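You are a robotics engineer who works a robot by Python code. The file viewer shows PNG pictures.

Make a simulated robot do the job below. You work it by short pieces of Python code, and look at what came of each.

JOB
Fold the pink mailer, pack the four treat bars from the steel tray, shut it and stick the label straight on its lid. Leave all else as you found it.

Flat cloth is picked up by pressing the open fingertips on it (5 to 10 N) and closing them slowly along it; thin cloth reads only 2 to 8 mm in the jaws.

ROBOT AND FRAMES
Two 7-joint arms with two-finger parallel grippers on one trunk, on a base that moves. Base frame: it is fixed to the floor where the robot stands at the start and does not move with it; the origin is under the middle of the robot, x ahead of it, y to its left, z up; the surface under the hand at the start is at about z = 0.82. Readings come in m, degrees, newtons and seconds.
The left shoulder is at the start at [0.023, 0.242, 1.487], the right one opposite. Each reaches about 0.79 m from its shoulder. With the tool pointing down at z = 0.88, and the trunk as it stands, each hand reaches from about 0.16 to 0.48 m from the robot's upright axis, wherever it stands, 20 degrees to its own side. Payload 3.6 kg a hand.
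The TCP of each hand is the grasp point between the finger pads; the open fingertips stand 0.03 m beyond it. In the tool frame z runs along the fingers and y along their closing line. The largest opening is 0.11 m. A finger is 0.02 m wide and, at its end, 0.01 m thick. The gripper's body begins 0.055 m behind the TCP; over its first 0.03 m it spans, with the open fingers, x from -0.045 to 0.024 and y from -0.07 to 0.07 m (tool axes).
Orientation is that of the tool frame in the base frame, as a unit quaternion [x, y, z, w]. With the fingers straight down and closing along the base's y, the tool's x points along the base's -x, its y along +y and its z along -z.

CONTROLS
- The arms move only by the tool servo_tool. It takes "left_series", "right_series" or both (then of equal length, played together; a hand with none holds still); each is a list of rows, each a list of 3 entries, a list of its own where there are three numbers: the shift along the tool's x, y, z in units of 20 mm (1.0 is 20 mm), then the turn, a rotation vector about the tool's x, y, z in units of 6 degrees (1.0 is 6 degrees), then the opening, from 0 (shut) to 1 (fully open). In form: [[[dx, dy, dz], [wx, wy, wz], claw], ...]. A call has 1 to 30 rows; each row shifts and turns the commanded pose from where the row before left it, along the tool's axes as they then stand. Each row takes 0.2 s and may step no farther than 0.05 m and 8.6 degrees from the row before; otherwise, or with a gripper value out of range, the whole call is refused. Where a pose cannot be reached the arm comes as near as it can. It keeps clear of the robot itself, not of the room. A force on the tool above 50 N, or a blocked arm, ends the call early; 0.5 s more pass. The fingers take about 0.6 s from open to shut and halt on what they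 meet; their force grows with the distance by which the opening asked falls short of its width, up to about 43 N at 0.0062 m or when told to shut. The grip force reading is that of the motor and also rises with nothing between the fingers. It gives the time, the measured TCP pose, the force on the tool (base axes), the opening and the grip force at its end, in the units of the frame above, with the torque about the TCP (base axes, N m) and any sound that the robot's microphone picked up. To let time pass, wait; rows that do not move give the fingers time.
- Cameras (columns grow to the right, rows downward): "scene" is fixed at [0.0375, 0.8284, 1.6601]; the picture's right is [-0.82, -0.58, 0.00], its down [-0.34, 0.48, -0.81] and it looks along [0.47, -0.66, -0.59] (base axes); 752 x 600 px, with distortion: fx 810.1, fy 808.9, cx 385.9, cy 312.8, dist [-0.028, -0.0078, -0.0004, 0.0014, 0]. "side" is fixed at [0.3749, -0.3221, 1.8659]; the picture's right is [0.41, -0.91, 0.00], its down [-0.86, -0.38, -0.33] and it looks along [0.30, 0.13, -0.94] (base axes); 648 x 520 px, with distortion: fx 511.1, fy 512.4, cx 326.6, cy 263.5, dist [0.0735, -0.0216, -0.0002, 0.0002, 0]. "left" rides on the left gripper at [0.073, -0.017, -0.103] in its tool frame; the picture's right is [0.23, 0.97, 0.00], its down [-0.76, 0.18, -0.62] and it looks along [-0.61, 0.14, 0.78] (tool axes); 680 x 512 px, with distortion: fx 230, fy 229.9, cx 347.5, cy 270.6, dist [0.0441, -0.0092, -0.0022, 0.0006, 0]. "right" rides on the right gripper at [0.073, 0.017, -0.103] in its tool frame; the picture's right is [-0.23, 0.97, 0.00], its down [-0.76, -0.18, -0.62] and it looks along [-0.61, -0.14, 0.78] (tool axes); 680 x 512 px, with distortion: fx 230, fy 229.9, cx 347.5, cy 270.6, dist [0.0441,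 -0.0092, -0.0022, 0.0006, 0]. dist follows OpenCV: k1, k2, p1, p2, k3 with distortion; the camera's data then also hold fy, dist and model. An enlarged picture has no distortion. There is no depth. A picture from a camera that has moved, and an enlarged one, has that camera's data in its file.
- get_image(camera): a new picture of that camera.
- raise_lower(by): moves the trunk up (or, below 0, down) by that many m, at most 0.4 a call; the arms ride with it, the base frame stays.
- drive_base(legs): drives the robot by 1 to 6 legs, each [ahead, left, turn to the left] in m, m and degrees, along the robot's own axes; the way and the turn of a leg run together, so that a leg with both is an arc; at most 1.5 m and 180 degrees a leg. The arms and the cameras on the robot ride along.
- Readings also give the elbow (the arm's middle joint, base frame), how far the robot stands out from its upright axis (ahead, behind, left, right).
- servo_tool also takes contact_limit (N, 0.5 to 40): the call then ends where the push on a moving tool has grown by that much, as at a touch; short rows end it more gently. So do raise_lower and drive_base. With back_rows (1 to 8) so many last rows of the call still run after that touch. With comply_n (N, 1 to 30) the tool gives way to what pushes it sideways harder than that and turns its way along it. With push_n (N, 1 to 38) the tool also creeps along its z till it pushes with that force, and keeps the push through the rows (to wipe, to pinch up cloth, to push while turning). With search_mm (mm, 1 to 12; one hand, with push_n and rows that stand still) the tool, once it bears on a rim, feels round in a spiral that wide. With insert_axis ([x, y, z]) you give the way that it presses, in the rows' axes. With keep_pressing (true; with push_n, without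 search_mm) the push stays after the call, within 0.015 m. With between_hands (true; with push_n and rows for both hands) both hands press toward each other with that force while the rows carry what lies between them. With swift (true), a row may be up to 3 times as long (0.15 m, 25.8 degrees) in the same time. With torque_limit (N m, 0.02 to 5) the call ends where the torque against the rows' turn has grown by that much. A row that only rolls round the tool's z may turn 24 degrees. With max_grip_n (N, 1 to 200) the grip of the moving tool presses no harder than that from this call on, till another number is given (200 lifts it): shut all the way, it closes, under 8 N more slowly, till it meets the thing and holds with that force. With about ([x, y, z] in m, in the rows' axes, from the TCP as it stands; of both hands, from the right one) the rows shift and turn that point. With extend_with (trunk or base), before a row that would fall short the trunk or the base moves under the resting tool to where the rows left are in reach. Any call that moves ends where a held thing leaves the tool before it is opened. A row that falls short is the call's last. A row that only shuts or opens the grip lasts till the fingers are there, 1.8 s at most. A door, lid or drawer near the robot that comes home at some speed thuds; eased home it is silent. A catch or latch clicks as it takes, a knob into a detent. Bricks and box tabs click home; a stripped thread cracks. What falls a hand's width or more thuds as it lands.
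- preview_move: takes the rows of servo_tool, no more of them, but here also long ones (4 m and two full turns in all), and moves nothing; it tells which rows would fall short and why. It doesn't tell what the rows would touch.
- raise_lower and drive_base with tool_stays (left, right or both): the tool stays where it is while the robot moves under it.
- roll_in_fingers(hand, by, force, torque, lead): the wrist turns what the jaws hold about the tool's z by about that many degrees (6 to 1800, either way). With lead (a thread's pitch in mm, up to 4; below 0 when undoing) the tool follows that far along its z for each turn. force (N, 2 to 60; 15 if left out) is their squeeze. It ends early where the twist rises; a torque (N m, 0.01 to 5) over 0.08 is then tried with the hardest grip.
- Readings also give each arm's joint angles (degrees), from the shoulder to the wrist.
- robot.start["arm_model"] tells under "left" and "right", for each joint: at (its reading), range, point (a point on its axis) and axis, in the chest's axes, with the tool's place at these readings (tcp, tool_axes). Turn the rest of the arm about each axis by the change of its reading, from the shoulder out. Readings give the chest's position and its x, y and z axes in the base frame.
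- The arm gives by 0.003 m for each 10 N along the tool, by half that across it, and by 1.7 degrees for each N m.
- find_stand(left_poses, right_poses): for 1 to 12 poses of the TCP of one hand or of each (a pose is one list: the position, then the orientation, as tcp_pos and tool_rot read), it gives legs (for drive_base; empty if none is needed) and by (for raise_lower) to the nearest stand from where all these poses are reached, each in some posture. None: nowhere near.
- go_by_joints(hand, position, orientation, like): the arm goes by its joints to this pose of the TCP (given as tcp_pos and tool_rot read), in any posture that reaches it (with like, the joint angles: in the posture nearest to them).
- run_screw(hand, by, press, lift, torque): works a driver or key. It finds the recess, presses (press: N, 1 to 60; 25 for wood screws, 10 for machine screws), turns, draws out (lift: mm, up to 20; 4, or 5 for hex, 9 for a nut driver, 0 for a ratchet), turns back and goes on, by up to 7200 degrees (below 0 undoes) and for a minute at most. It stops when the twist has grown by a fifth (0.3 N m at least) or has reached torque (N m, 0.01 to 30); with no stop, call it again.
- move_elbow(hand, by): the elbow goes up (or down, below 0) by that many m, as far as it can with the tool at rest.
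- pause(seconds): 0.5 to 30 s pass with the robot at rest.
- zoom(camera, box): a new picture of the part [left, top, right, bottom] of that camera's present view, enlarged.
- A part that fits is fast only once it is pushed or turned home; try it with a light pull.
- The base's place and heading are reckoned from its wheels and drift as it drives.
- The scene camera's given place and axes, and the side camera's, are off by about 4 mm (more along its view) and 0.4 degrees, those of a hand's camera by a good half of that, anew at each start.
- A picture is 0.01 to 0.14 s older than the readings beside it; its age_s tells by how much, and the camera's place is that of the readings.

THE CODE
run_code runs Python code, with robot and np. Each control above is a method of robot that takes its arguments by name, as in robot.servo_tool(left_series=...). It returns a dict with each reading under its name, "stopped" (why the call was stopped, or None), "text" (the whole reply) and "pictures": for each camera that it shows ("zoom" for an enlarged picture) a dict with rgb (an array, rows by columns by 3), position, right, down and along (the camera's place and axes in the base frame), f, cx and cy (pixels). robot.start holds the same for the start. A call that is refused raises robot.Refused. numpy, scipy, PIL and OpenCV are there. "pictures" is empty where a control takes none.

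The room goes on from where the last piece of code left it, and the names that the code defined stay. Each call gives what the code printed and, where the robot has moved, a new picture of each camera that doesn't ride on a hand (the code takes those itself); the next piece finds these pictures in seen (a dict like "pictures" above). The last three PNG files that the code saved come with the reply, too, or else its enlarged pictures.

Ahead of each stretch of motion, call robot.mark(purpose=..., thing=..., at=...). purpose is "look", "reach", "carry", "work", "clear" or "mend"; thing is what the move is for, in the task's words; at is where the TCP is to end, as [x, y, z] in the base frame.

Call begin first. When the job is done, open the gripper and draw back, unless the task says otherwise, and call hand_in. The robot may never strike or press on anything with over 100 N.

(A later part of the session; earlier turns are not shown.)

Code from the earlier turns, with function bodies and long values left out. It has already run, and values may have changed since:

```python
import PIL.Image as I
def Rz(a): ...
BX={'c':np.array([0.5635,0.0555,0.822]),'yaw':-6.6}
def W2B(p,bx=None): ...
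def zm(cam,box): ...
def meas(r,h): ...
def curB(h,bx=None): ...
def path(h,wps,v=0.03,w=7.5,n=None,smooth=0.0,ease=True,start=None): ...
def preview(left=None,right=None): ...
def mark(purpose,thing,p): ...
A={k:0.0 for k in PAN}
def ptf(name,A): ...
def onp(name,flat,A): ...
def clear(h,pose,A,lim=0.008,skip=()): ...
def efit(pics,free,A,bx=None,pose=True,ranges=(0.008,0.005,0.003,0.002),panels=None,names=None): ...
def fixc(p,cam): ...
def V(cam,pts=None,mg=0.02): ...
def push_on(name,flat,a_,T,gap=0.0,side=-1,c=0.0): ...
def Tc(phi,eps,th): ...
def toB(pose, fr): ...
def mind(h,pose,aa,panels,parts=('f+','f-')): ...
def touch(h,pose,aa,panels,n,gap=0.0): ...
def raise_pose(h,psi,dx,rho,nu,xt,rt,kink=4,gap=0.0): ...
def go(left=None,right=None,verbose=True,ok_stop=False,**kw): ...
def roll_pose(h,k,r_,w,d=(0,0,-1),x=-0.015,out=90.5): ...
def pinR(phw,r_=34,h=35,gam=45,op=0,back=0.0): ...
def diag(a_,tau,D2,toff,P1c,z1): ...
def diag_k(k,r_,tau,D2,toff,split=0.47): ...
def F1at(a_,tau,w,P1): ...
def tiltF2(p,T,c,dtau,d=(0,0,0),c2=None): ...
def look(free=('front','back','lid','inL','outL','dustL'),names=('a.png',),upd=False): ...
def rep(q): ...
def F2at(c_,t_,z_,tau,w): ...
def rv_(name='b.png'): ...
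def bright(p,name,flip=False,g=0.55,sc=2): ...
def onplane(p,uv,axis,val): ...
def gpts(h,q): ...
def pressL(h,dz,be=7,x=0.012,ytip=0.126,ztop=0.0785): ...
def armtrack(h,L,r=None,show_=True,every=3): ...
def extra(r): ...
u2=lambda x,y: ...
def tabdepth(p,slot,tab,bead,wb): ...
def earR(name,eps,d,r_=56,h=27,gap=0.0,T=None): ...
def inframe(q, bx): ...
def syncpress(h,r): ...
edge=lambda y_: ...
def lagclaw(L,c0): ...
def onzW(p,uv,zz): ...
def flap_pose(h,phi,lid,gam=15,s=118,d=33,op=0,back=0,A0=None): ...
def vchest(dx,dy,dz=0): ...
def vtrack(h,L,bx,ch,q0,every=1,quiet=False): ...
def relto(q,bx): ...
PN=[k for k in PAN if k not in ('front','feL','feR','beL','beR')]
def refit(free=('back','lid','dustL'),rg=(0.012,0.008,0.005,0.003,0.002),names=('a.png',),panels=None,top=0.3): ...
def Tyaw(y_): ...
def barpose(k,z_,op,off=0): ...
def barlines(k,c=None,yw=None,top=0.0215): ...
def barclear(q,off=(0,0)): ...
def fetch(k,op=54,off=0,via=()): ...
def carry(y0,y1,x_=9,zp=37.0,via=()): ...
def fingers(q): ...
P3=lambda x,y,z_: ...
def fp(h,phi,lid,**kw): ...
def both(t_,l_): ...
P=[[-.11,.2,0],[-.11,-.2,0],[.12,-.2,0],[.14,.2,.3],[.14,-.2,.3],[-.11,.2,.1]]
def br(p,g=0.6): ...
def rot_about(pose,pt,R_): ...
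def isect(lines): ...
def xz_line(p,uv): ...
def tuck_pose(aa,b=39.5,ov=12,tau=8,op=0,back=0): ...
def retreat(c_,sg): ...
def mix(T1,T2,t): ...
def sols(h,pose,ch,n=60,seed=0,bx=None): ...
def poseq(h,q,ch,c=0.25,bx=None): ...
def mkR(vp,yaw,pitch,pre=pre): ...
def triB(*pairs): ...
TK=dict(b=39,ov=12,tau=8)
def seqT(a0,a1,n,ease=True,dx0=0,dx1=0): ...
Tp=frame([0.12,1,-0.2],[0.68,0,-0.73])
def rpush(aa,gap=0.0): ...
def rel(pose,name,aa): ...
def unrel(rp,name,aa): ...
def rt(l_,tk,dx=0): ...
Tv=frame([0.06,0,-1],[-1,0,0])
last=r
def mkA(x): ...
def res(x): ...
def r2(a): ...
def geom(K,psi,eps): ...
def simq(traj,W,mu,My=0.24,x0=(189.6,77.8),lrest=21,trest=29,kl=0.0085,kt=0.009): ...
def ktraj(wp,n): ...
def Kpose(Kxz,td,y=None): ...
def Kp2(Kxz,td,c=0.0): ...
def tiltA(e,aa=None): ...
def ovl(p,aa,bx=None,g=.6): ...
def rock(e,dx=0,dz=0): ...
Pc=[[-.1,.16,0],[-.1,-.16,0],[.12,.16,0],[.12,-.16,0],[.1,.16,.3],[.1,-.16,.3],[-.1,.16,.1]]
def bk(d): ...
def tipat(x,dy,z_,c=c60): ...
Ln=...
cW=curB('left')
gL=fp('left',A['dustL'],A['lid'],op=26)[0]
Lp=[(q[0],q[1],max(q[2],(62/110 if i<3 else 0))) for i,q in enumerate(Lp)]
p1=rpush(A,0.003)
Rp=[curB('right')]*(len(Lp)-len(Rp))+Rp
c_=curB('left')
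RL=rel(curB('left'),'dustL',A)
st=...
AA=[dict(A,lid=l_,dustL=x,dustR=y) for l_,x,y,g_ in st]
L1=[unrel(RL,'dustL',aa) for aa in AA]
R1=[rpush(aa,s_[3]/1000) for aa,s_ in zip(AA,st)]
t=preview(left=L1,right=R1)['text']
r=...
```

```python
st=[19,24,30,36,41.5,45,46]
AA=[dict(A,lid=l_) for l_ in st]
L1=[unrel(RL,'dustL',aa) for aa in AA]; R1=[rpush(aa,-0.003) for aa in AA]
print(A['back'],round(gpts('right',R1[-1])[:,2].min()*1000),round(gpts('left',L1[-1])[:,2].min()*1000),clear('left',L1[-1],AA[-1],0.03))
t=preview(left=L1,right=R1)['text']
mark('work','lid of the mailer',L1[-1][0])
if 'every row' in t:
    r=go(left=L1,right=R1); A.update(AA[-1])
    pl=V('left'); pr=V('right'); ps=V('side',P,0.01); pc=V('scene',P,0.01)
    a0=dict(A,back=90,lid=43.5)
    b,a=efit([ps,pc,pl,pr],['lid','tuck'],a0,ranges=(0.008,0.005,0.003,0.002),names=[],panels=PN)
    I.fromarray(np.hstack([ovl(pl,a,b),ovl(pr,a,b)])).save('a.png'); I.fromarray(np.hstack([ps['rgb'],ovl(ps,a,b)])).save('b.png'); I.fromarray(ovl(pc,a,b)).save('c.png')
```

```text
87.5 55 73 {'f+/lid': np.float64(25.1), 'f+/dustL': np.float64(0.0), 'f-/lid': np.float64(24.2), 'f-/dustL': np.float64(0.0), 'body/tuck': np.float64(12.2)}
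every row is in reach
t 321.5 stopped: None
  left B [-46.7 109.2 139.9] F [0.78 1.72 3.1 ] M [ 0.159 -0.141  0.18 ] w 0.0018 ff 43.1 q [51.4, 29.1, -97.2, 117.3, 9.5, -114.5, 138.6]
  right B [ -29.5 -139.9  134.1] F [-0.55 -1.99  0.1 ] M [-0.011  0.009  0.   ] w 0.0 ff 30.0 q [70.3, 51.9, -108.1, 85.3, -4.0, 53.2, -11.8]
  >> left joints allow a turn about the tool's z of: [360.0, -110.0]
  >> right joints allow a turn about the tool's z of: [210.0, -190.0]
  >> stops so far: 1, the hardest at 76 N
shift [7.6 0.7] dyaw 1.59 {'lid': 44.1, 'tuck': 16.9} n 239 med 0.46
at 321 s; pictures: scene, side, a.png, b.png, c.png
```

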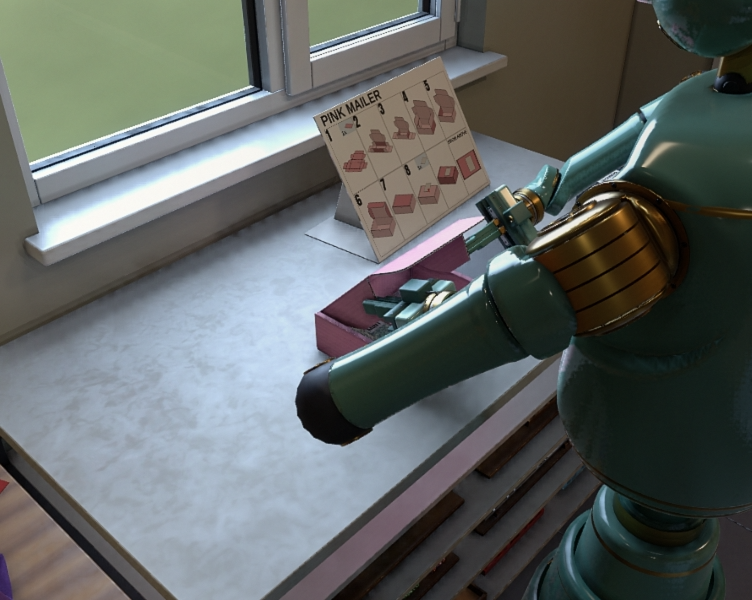

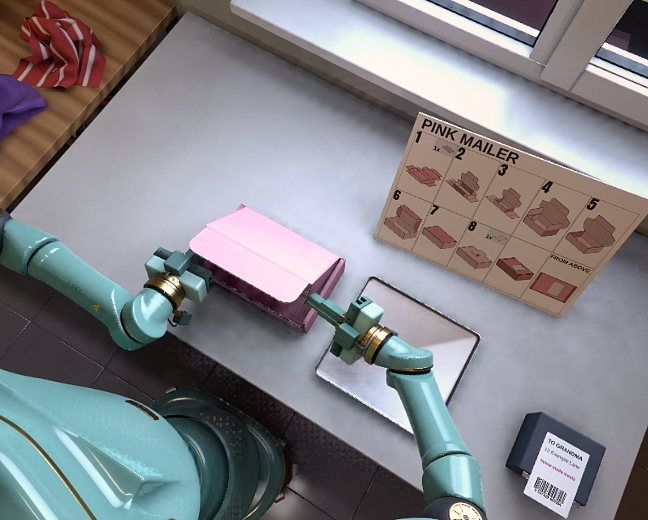

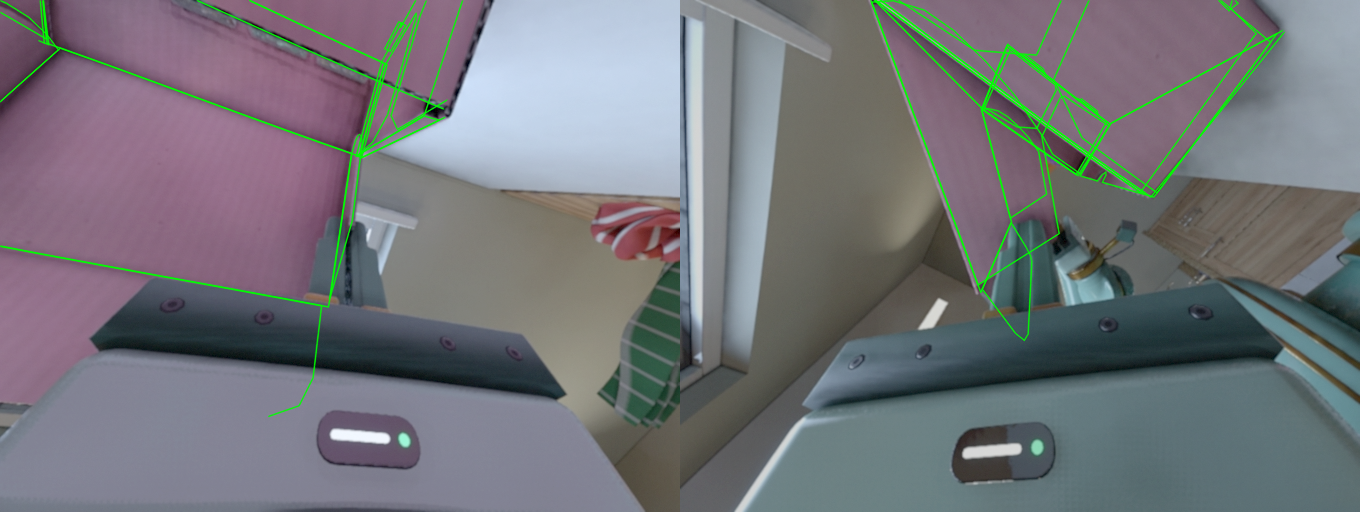

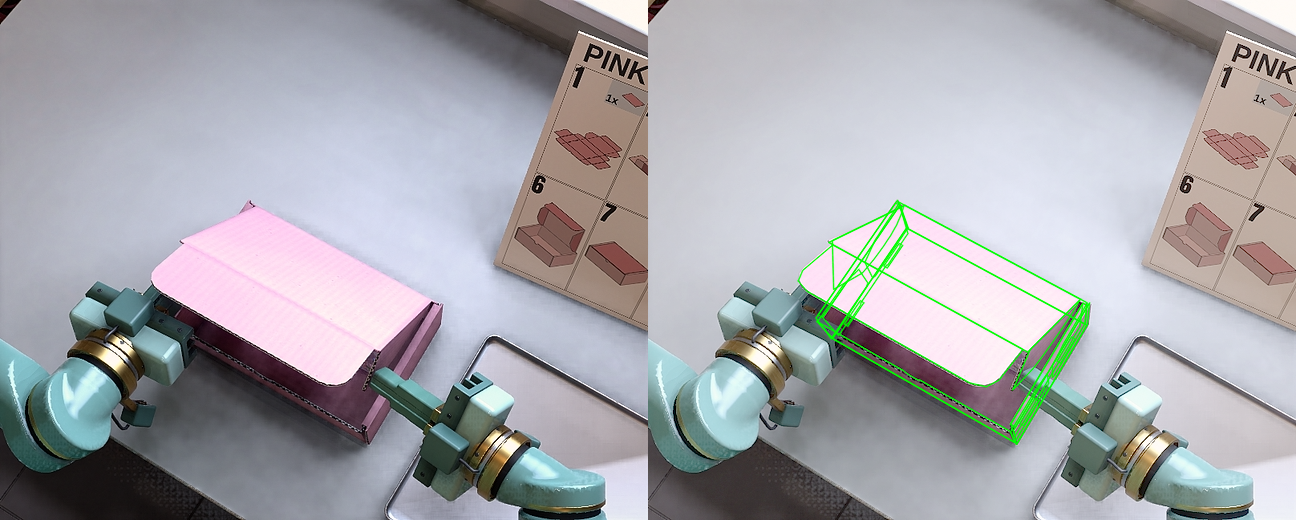

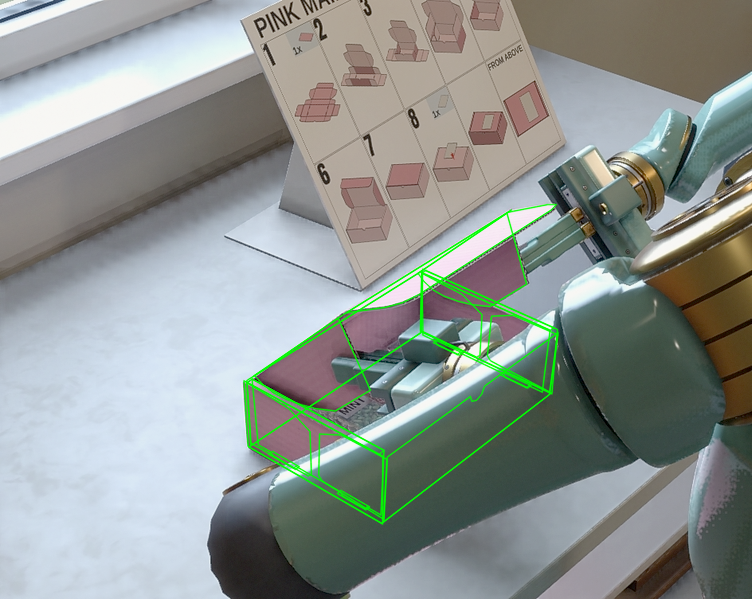

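```python
BX.update(b); A.update(back=90.5,lid=43.2,tuck=17.5,dustL=95)
RL=rel(curB('left'),'dustL',A)
cr=curB('right'); pre=tuck_pose(A,op=24,back=28,**TK)
Rp=path('right',[(cr[0]+[0,-0.015,0.002],cr[1],0),(np.array([-0.047,-0.162,0.172]),mix(cr[1],pre[1],0.6),14/110),pre],v=0.02,w=7,smooth=0.6)
L1=[unrel(RL,'dustL',dict(A,dustL=x)) for x in (93,90.5,89)]
A.update(dustL=89,dustR=89)
for q in Rp: print((q[0]*1000).round(0),round(q[2]*110),clear('right',q,A,0.015))
t=preview(left=L1,right=Rp)['text']
mark('reach','tuck flap of the lid',tuck_pose(A,**TK)[0])
if 'every row' in t:
    r=go(left=L1,right=Rp)
    pl=V('left'); pr=V('right'); ps=V('side',P,0.01); pc=V('scene',P,0.01)
    b,a=efit([ps,pc,pl,pr],['lid','tuck'],A,ranges=(0.008,0.005,0.003,0.002),names=[],panels=PN)
    zr=fixc(zm('right',[270,70,450,290]),'right')
    pts=[onp('tuck',(306,-107),A),onp('tuck',(373,-88),A),onp('dustR',(277,-176),A),onp('tuck',(345,-140),A)]
    s4=V('side',pts,0.01); s5=V('scene',pts,0.01)
    I.fromarray(np.hstack([br(zr,.7)['rgb'],ovl(zr,a,b,.7)])).save('a.png')
    I.fromarray(np.hstack([s4['rgb'],ovl(s4,a,b,.7)])).save('b.png')
    I.fromarray(np.hstack([br(s5,.7)['rgb'],ovl(s5,a,b,.7)])).save('c.png')
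```

```text
[ -43. -149.  136.] 0 {'f+/dustR': np.float64(3.0), 'f-/dustR': np.float64(2.8)}
[ -44. -157.  146.] 4 {'f+/dustR': np.float64(12.7), 'f-/dustR': np.float64(11.7)}
[ -46. -160.  160.] 9 {}
[ -48. -160.  175.] 15 {}
[ -54. -156.  192.] 21 {}
[ -57. -153.  201.] 24 {}
every row is in reach
t 323.6 stopped: None
  left B [-51.3 115.1 139.5] F [-0.28  0.78  3.6 ] M [ 0.081 -0.203 -0.02 ] w 0.0018 ff 43.2 q [55.4, 31.1, -102.0, 118.6, 9.0, -111.3, 135.5]
  right B [ -58.4 -152.1  200.4] F [ 0.53 -0.25 -0.4 ] M [-0.03  -0.003 -0.01 ] w 0.0243 ff 0.0 q [69.6, 50.4, -101.7, 77.8, -18.3, 85.3, -33.8]
  >> left joints allow a turn about the tool's z of: [360.0, -120.0]
  >> right joints allow a turn about the tool's z of: [230.0, -160.0]
  >> stops so far: 1, the hardest at 76 N
shift [-1.1 -1. ] dyaw -0.44 {'lid': 43.5, 'tuck': 17.2} n 242 med 0.47
at 324 s; pictures: scene, side, a.png, b.png, c.png
```

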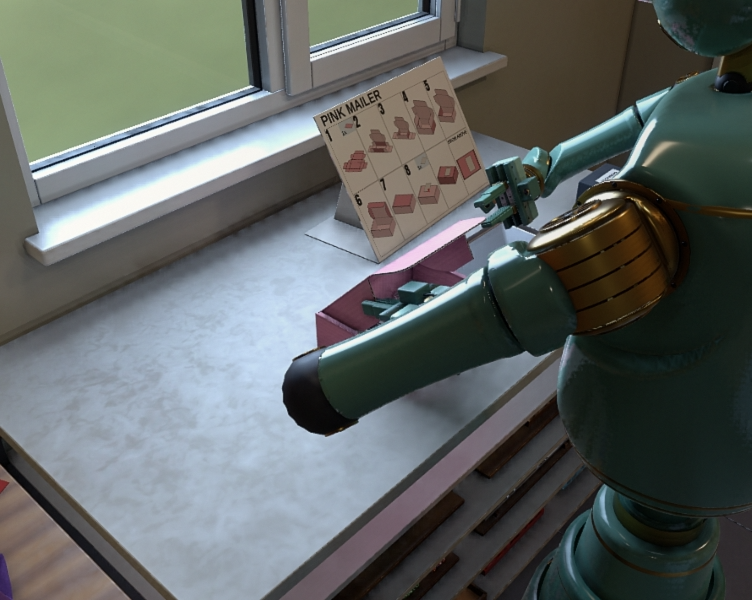

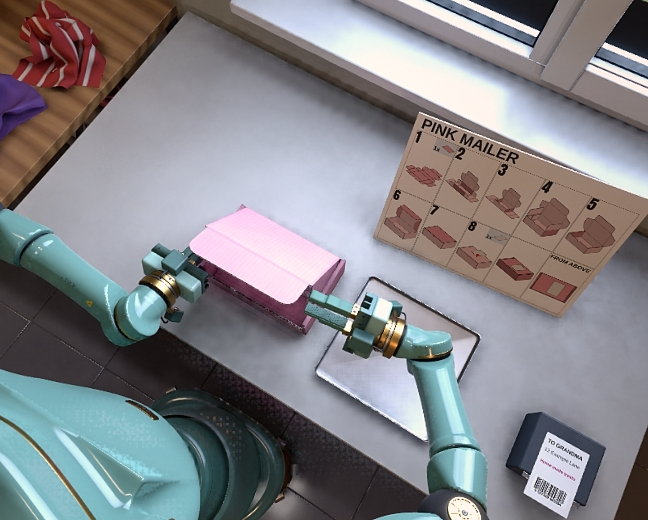

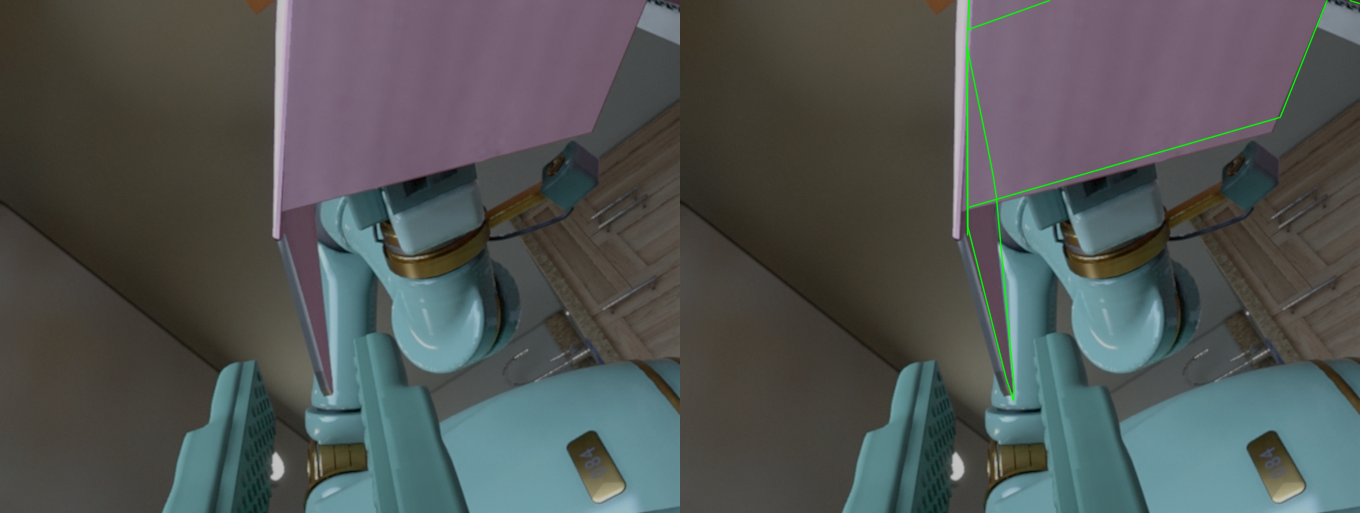

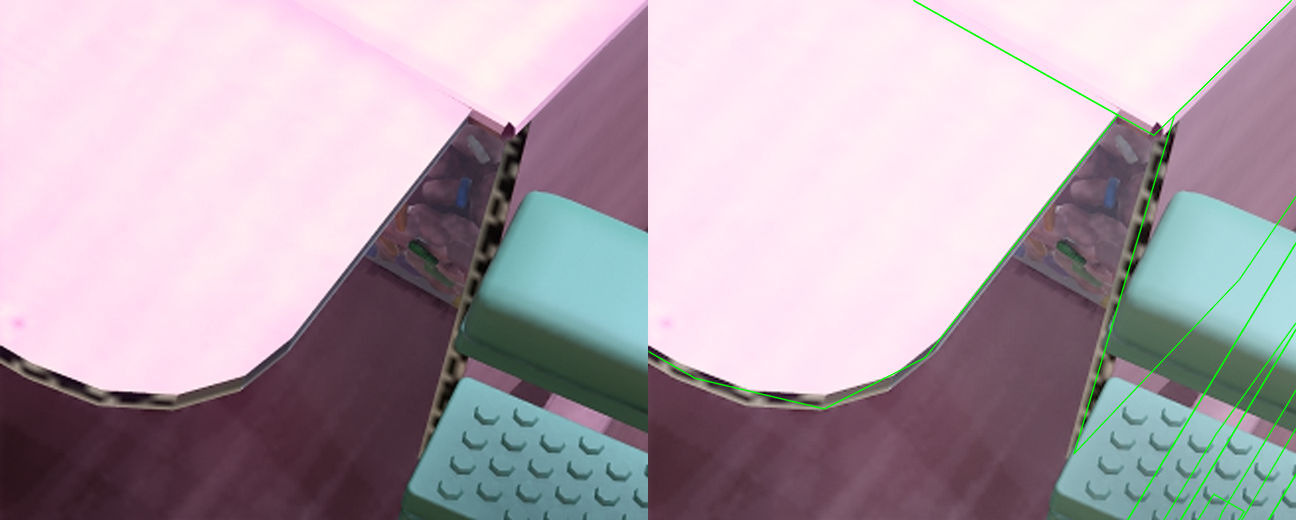

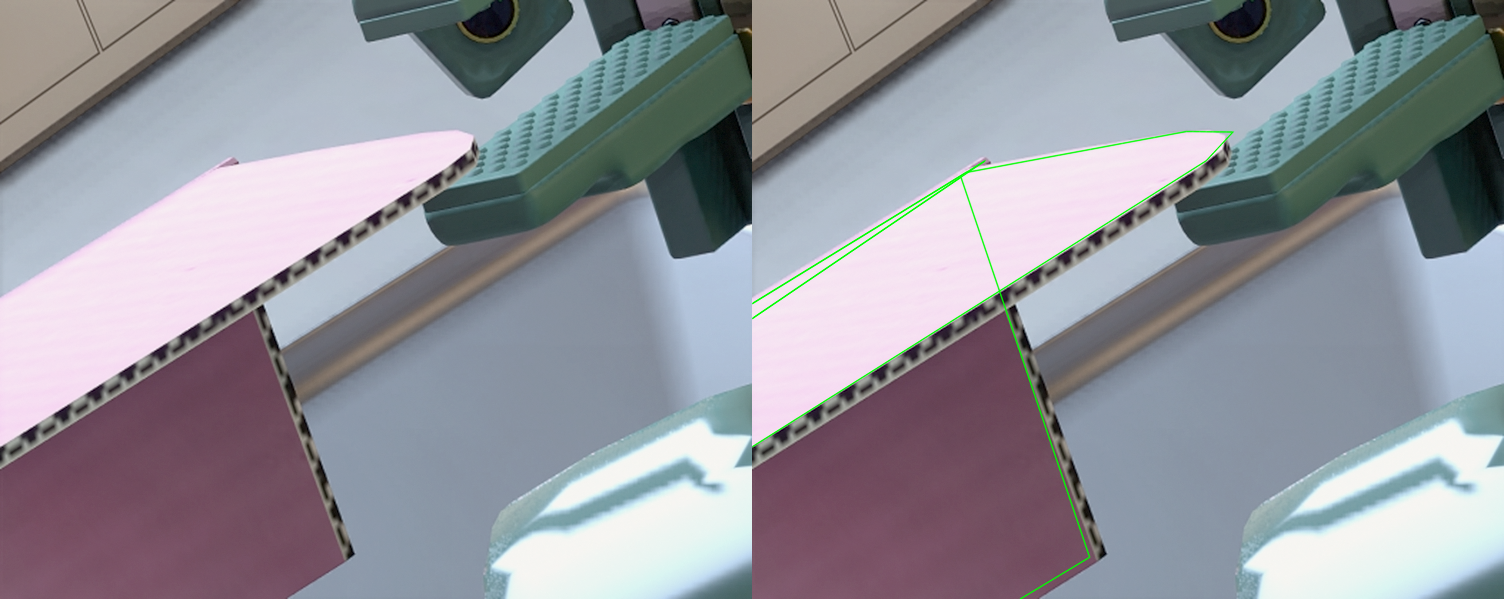

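```python
BX.update(b); A.update(a)
K_,e=triB((zr,(277,237)),(s4,(510,130))); Km=onp('lid',(306.5,-112.5),A)*1000; print(K_,e,Km.round(1))
print(triB((zr,(593,131)),(s5,(351,557))),(onp('dustR',(277,-176),A)*1000).round(1))
dK=(K_-Km)/1000; dK[1]=0
g0=tuck_pose(A,op=24,**TK); g0=(g0[0]+dK*0.8,g0[1],g0[2])
assert np.abs(dK).max()<0.0035
Rp=path('right',[g0],v=0.012,w=7)
r=go(right=Rp+[g0,(g0[0],g0[1],0.0)])
zr=fixc(zm('right',[270,100,430,280]),'right')
s4=V('side',pts,0.01)
I.fromarray(np.hstack([br(zr,.7)['rgb'],ovl(zr,A,g=.7)])).save('a.png')
I.fromarray(np.hstack([s4['rgb'],ovl(s4,A,g=.7)])).save('b.png')
```

```text
[ -27.3 -112.9  185.7] [0.5 0.5] [ -28.1 -112.5  183.8]
(array([ -56.2, -112.5,  120.1]), array([0.6, 0.6])) [ -53.3 -113.6  118.4]
t 325.2 stopped: None
  left B [-51.  115.8 139.6] F [-1.36  0.45  4.1 ] M [ 0.053 -0.205  0.   ] w 0.0018 ff 42.8 q [55.4, 31.1, -102.0, 118.6, 9.0, -111.3, 135.5]
  right B [ -59.6 -123.4  203.5] F [-0.04 -0.51  0.2 ] M [ 0.014  0.052 -0.02 ] w 0.0016 ff 43.4 q [70.3, 49.4, -102.7, 82.2, -14.2, 78.4, -32.3]
  >> right joints allow a turn about the tool's z of: [230.0, -160.0]
  >> stops so far: 1, the hardest at 76 N
at 325 s; pictures: scene, side, a.png, b.png
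```

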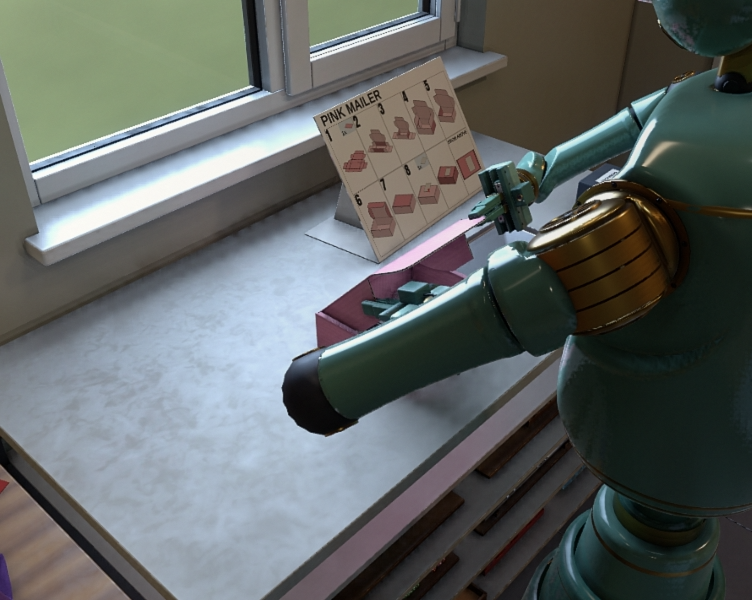

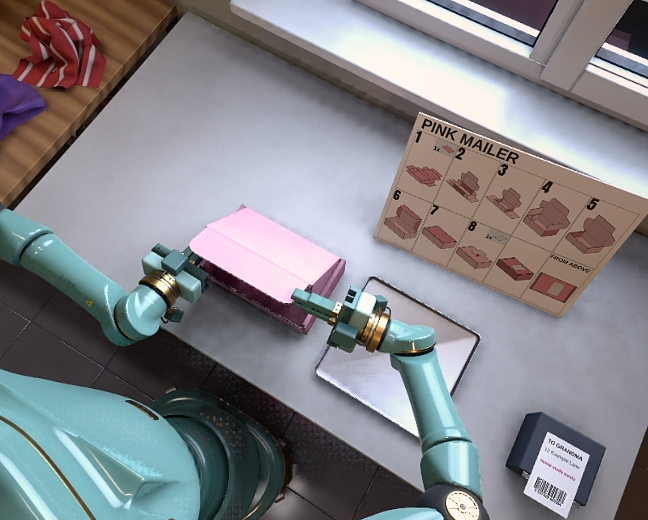

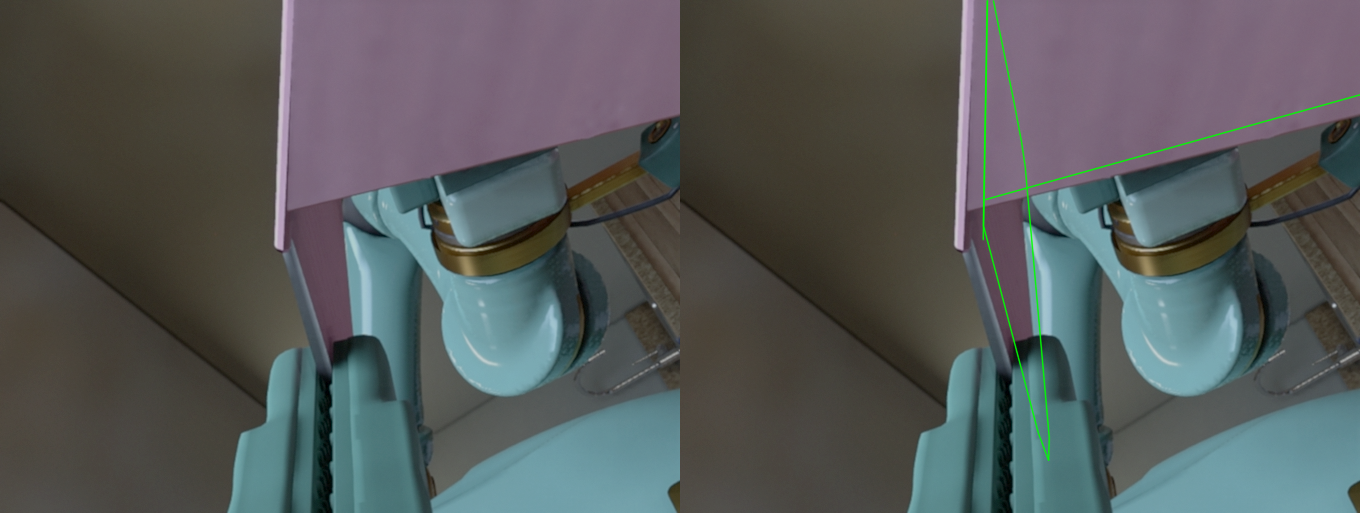

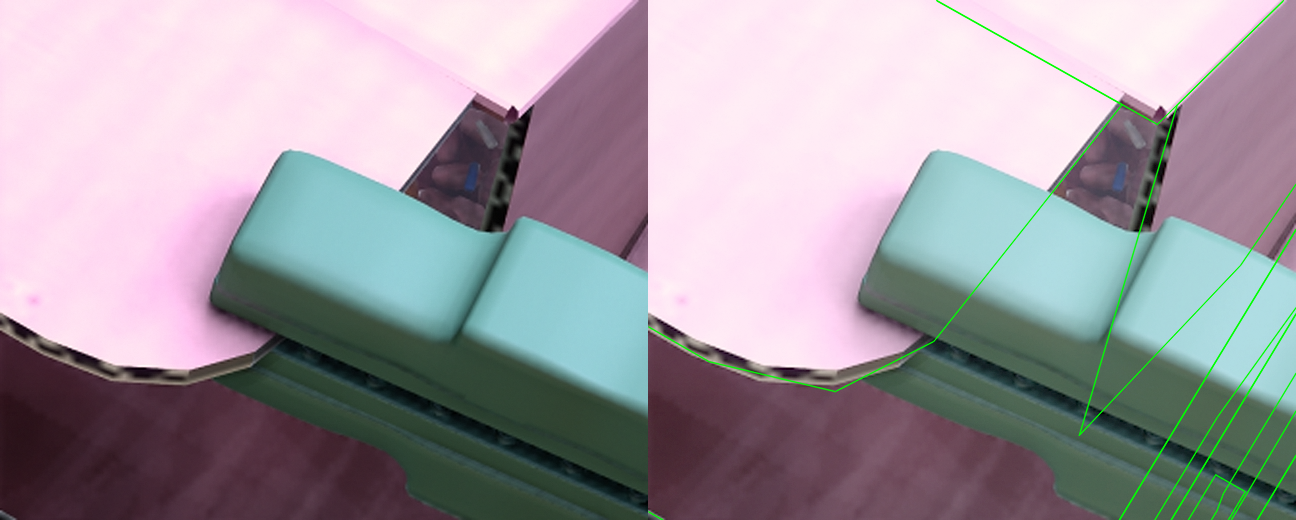

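```python
K_,e=triB((zr,(281,247)),(s4,(513,115))); print(K_,e)
Pm,Tm=meas(last,'right'); pm=W2B(Pm); TB=Rz(BX['yaw']).T@Tm; print('K in tool',((K_/1000-pm)@TB*1000).round(1))
A.update(back=90.8,lid=42.0); print((onp('lid',(306.5,-112.5),A)*1000).round(1))
A['tuck']=180-np.degrees(np.arctan2(-TB[2,0],TB[0,0]))-A['back']-A['lid']; print(A['tuck'])
LP=(152.5+88,10)
def lpush(aa,gap=0.0): return push_on('lid',LP,aa,Tv,gap=gap,side=-1)
cl=curB('left'); wl=retreat(cl,1); wl=[(w_[0]-[0,.005,0],w_[1],20/110) for w_ in wl]
hov=lpush(A,0.007)
La=[(cl[0],cl[1],20/110)]+path('left',[(cl[0]-cl[1][:,2]*0.040,cl[1],20/110),(cl[0]-cl[1][:,2]*0.040+[0.004,0.06,0.008],mix(cl[1],Tv,0.15),20/110),(np.array([-0.04,0.165,0.235]),mix(cl[1],Tv,0.7),0),(np.array([0.005,0.08,0.232]),Tv,0),(hov[0]+[0.004,0.005,0.022],Tv,0),hov],v=0.026,w=7.5,smooth=0.8,start=(cl[0],cl[1],20/110))
for q in La: print((q[0]*1000).round(0),round(q[2]*110),sorted([(k,float(v)) for k,v in clear('left',q,A,0.02).items()],key=lambda k:k[1])[:2])
t=preview(left=La)['text']
```

```text
[ -27.1 -112.8  187. ] [0.6 0.6]
K in tool [37.5 -0.8  5.5]
[ -26.2 -112.5  186. ]
19.009593030550562
[-52. 115. 139.] 20 [('f-/dustL', 6.8), ('f+/dustL', 10.2)]
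[-64. 116. 143.] 20 [('f-/dustL', 6.8), ('f+/dustL', 10.4)]
[-83. 121. 150.] 20 [('f-/dustL', 9.4), ('f+/dustL', 17.9)]
[-89. 139. 154.] 20 [('f-/dustL', 17.1)]
[-87. 162. 158.] 20 []
[-81. 174. 167.] 18 []
[-73. 173. 181.] 14 []
[-64. 171. 196.] 10 []
[-55. 169. 211.] 6 []
[-46. 166. 225.] 3 []
[-36. 156. 233.] 0 []
[-24. 136. 234.] 0 []
[-13. 113. 233.] 0 [('f-/tuck', 17.0), ('f+/lid', 17.1)]
[ -1.  91. 232.] 0 []
[  9.  70. 226.] 0 []
[ 18.  48. 217.] 0 []
[ 27.  28. 206.] 0 []
[ 31.  13. 190.] 0 [('f+/lid', 16.6), ('f-/lid', 16.6)]
[ 29.  10. 179.] 0 [('f+/lid', 7.0), ('f-/lid', 7.0)]
every row is in reach
at 325 s; pictures: scene, side
```

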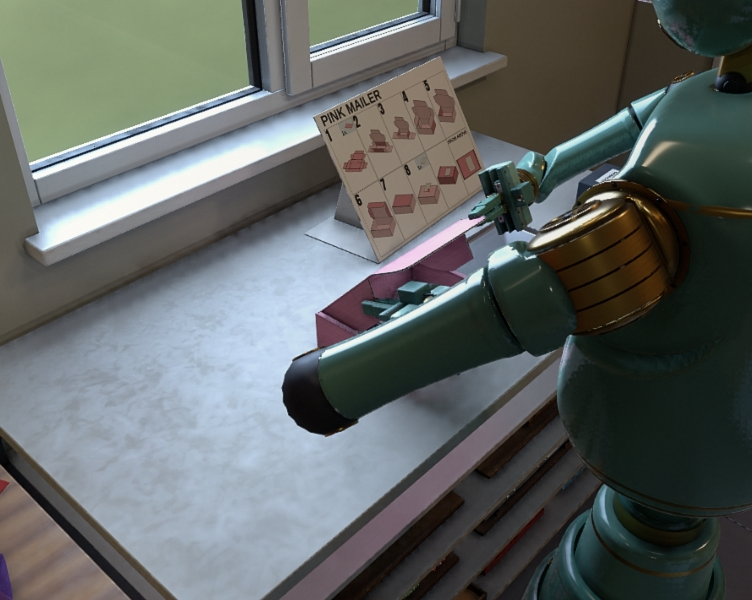

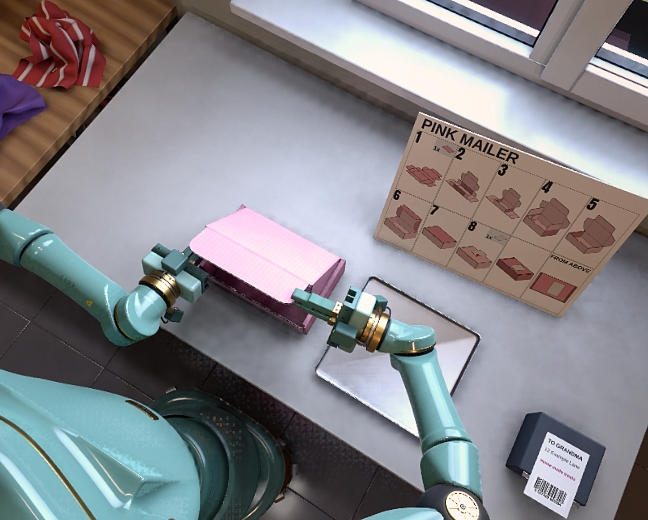

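```python
La=[(cl[0],cl[1],20/110)]+path('left',[(cl[0]-cl[1][:,2]*0.040,cl[1],20/110),(cl[0]-cl[1][:,2]*0.040+[0.004,0.06,0.008],mix(cl[1],Tv,0.15),20/110),(np.array([-0.036,0.165,0.24]),mix(cl[1],Tv,0.7),0),(np.array([0.01,0.08,0.238]),Tv,0),(hov[0]+[0.004,0.005,0.022],Tv,0),hov],v=0.026,w=7.5,smooth=0.8,start=(cl[0],cl[1],20/110))
mark('reach','lid of the mailer',hov[0])
r=go(left=La); extra(r)
pl=V('left'); pr=V('right'); ps=V('side',P,0.01); pc=V('scene',P,0.01)
b,a=efit([ps,pc,pl,pr],['lid'],A,ranges=(0.006,0.004,0.002),names=[],panels=PN)
I.fromarray(np.hstack([ovl(pl,a,b),ovl(pr,a,b)])).save('a.png'); I.fromarray(np.hstack([ps['rgb'],ovl(ps,a,b)])).save('b.png'); I.fromarray(ovl(pc,a,b)).save('c.png')
```

```text
t 329.7 stopped: None
  left B [ 31.6  10.  178.4] F [ 0.09 -0.8  -0.4 ] M [ 0.032 -0.017  0.03 ] w 0.0002 ff 33.6 q [78.8, 3.3, -80.1, 67.2, 104.3, -110.2, 98.3]
  right B [ -59.4 -123.3  204. ] F [-0.23  0.28  1.6 ] M [ 0.119 -0.077 -0.02 ] w 0.0016 ff 42.9 q [70.3, 49.3, -102.6, 82.2, -14.2, 78.5, -32.6]
  >> left joints allow a turn about the tool's z of: [270.0, -80.0]
  >> stops so far: 1, the hardest at 76 N
['stops so far: 1, the hardest at 76 N']
shift [-1.3  0.4] dyaw 0.32 {'lid': 41.9} n 206 med 0.38
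at 330 s; pictures: scene, side, a.png, b.png, c.png
```

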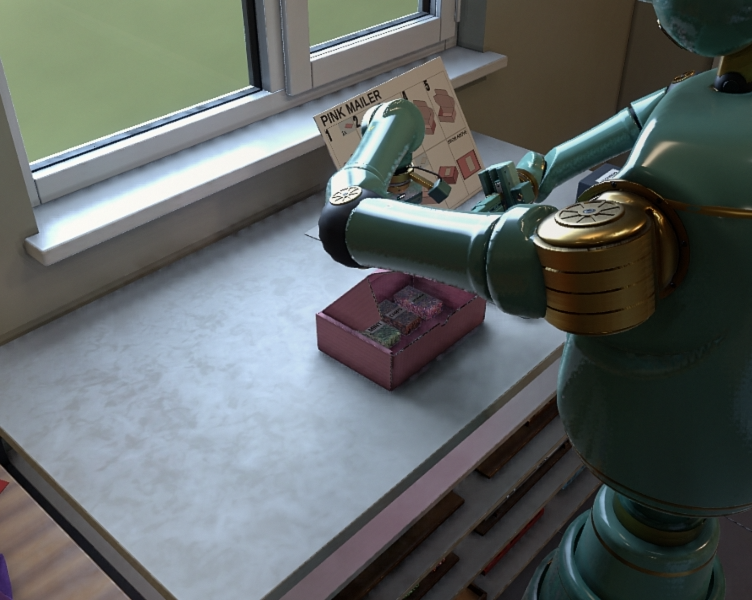

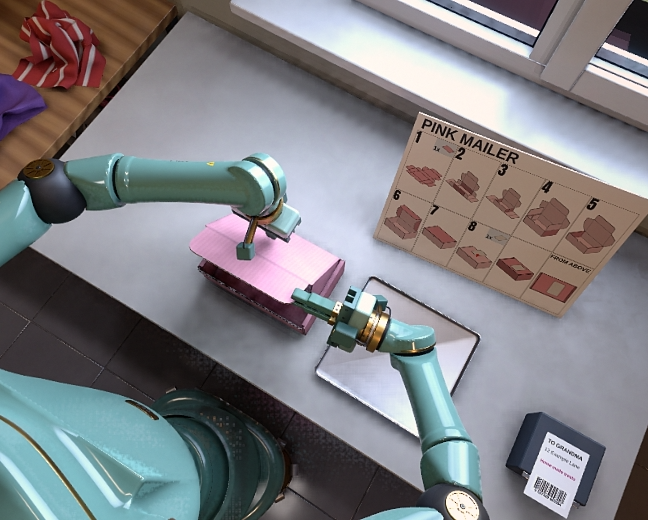

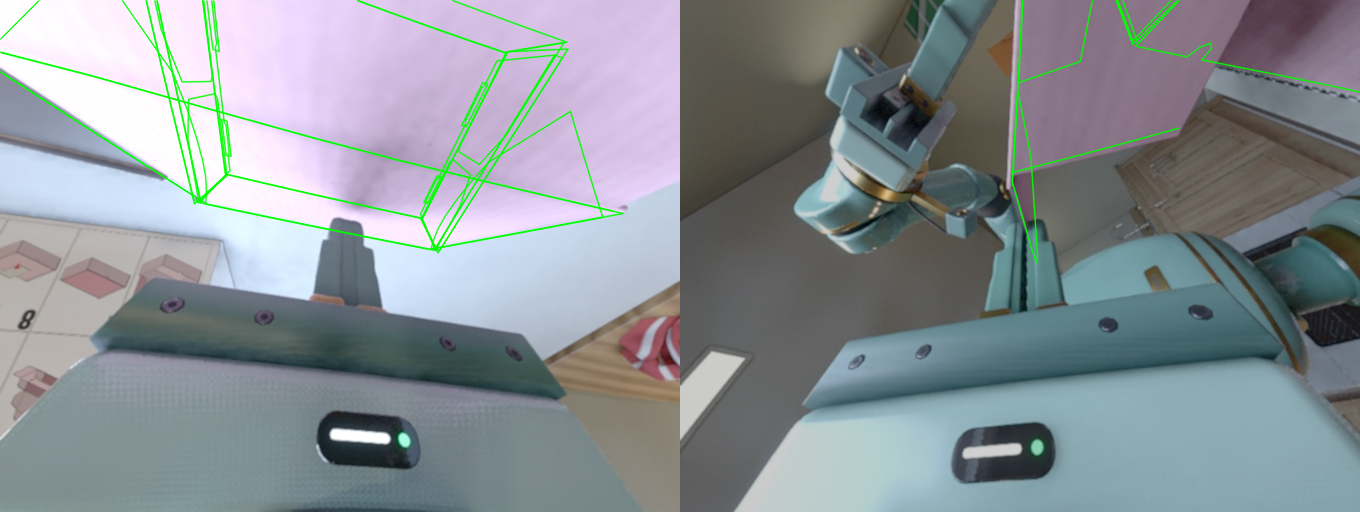

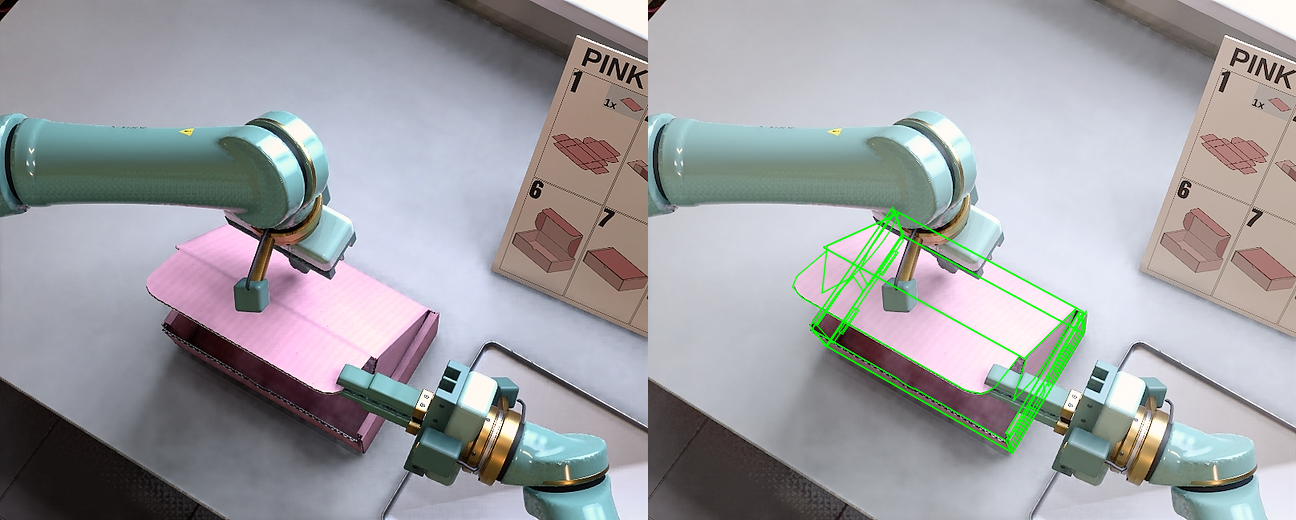

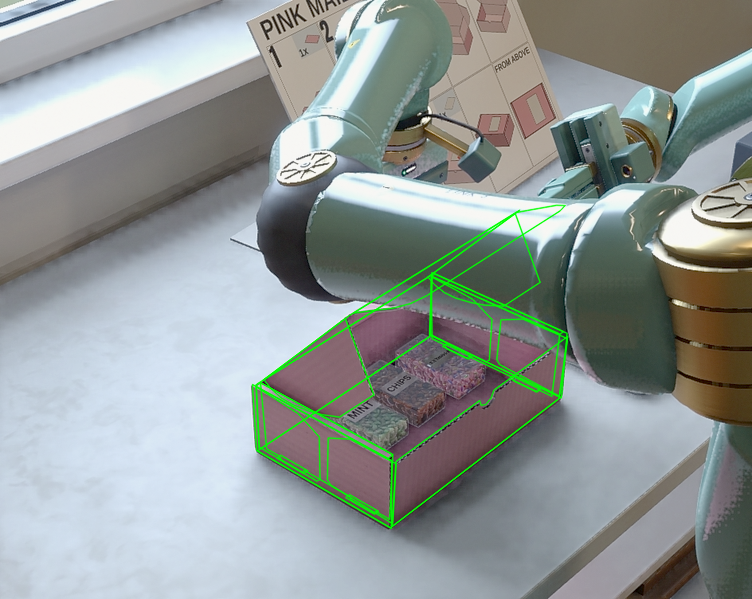

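```python
BX.update(b); A.update(a)
cl=curB('left'); nl=ptf('lid',A)[0][:,2]; print(nl,(lpush(A)[0]*1000).round(1))
r=go(left=[(cl[0]+nl*d/1000,cl[1],0.0) for d in (3,6,8,10,12,14,16)],contact_limit=2.0,ok_stop=True)
assert r['stopped']
cl=curB('left'); off=(cl[0]-lpush(A)[0])@nl*1000; print('touch offset (into the lid) mm',off)
cr=curB('right'); Pm,Tm=meas(last,'right'); TB=Rz(BX['yaw']).T@Tm
Kt=np.array([0.038,-0.0005,0.0058]); Kc=cr[0]+cr[1]@Kt; print(Kc*1000,(onp('lid',(306.5,-112.5),A)*1000).round(1))
tdc=180-np.degrees(np.arctan2(-cr[1][2,0],cr[1][0,0])); print(tdc)
Rf=[Kp2(Kc[[0,2]],tdc+d) for d in (3,9,16,23,30,37,43,46)]
mark('work','tuck flap of the lid',Kp2(Kc[[0,2]],tdc+77)[0])
r=go(right=Rf); extra(r)
A['tuck']=tdc+46-A['back']-A['lid']
ps=V('side',P,0.01); pc=V('scene',P,0.01)
I.fromarray(ovl(ps,A)).save('b.png'); I.fromarray(ovl(pc,A)).save('c.png')
```

```text
[-0.735  0.    -0.678] [ 23.8  10.  173.9]
t 331.4 stopped: stopped in row 6 (left hand): the force on the tool changed by as much as was asked; the commanded pose now lies on the row's line, as far along as the tool got
  left B [ 26.1   9.4 172.7] F [ 0.22 -0.18  0.1 ] M [ 0.01   0.001 -0.01 ] w 0.0002 ff 33.6 q [78.0, 4.0, -80.7, 69.3, 103.7, -109.7, 99.5]
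  right B [ -58.4 -124.9  203.5] F [ 0.1  -0.99  0.2 ] M [ 0.044 -0.036  0.09 ] w 0.0016 ff 43.2 q [70.3, 49.2, -102.6, 82.0, -14.3, 78.9, -32.6]
  >> left joints allow a turn about the tool's z of: [270.0, -100.0]
  >> stops so far: 1, the hardest at 76 N
  >> stopped in row 6 (left hand): the force on the tool changed by as much as was asked; the commanded pose now lies on the row's line, as far along as the tool got
touch offset (into the lid) mm -0.8482485221999285
[ -27.17  -114.45   186.074] [ -25.9 -112.5  186.2]
151.18463615973397
t 333.2 stopped: None
  left B [ 26.3   9.8 172.5] F [ 0.61 -0.04  0.2 ] M [-0.015  0.049  0.04 ] w 0.0002 ff 33.3 q [78.0, 4.1, -80.7, 69.3, 103.6, -109.7, 99.5]
  right B [ -61.  -123.5  174.8] F [-0.68 -1.18  0.4 ] M [0.026 0.234 0.02 ] w 0.0016 ff 43.2 q [64.1, 48.9, -94.4, 80.3, -24.9, 76.1, -71.4]
  >> right joints allow a turn about the tool's z of: [270.0, -110.0]
  >> stops so far: 1, the hardest at 76 N
['stops so far: 1, the hardest at 76 N']
at 333 s; pictures: scene, side, b.png, c.png
```

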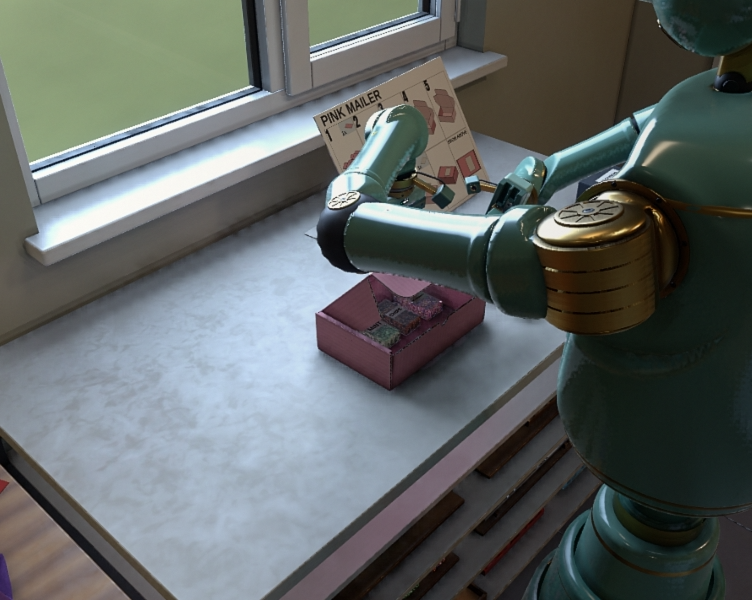

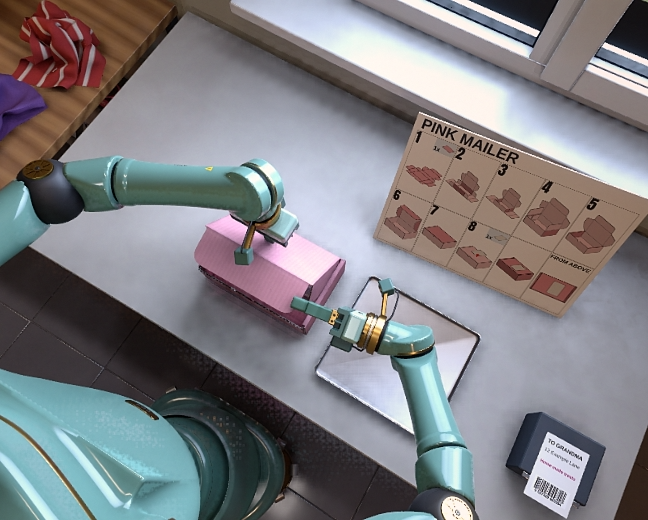

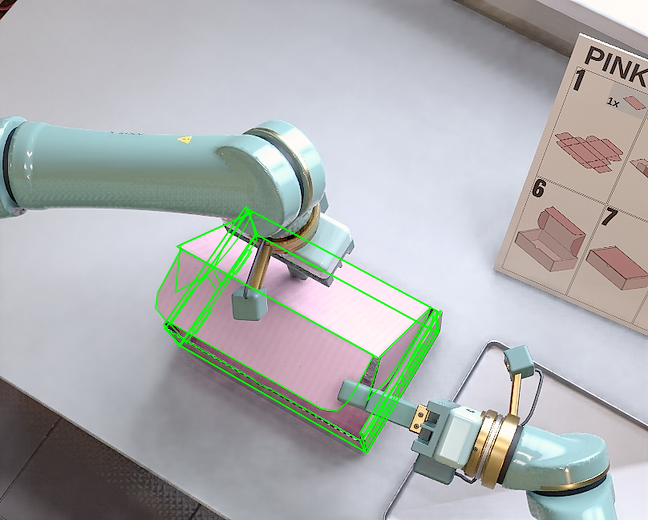

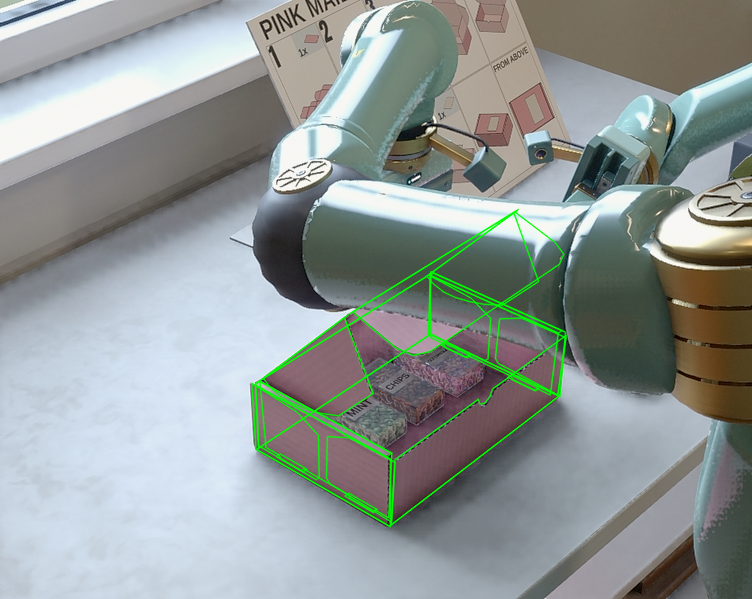

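```python
Hh=onp('back',(152.5,0),A)[[0,2]]; psi0=np.degrees(np.arctan2(*(Kc[[0,2]]-Hh)[::-1])); Rl=np.linalg.norm(Kc[[0,2]]-Hh); print(Hh,psi0,Rl)
def both2(psi,th,dx,off=0.0,dz=0):
    aa=dict(A,lid=psi-0.55-A['back']); n_=ptf('lid',aa)[0][:,2]; l=lpush(aa)
    R_=Kp2(Hh+Rl*np.array([np.cos(np.radians(psi)),np.sin(np.radians(psi))])+[dx/1000,dz/1000],psi+th)
    return (l[0]+n_*off/1000+[dx/1000,0,0],l[1],0.0),R_
th0=tdc+46-psi0; print(th0)
st=[(psi0+0.3,th0+3.5,0),(psi0+1.3,th0+9.5,0.3),(psi0+3,th0+15,0.8),(psi0+5.5,th0+20,1.5),(psi0+8.5,th0+24.5,2.3),(psi0+12,th0+28,3),(psi0+15.5,95,3.7),(151,96,4)]
LL=[both2(*s_,off=0.0) for s_ in st]
t=preview(left=[q[0] for q in LL],right=[q[1] for q in LL])['text']
mark('work','tuck flap and lid of the mailer',LL[-1][1][0])
if 'every row' in t:
    r=go(left=[q[0] for q in LL],right=[q[1] for q in LL]); extra(r)
    A2=dict(A,back=88,lid=62.7,tuck=96)
    pl=V('left'); pr=V('right'); ps=V('side',P,0.01); pc=V('scene',P,0.01)
    I.fromarray(np.hstack([ovl(pl,A2),ovl(pr,A2)])).save('a.png'); I.fromarray(np.hstack([ps['rgb'],ovl(ps,A2)])).save('b.png'); I.fromarray(ovl(pc,A2)).save('c.png')
```

```text
[0.078 0.073] 133.05435586620496 0.15475637204939885
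64.13028029352901
every row is in reach
t 335.2 stopped: None
  left B [  6.7   9.8 152.2] F [1.5  0.06 0.9 ] M [ 0.033 -0.027 -0.01 ] w 0.0002 ff 33.6 q [75.6, 5.6, -82.2, 73.8, 101.4, -108.0, 102.2]
  right B [ -64.8 -123.7  114.1] F [-1.29 -0.13  0.4 ] M [-0.199  0.17   0.17 ] w 0.0016 ff 42.8 q [51.8, 46.7, -82.9, 76.5, -34.7, 70.6, -117.4]
  >> left joints allow a turn about the tool's z of: [270.0, -70.0]
  >> right joints allow a turn about the tool's z of: [320.0, -60.0]
  >> stops so far: 1, the hardest at 76 N
['stops so far: 1, the hardest at 76 N']
at 335 s; pictures: scene, side, a.png, b.png, c.png
```

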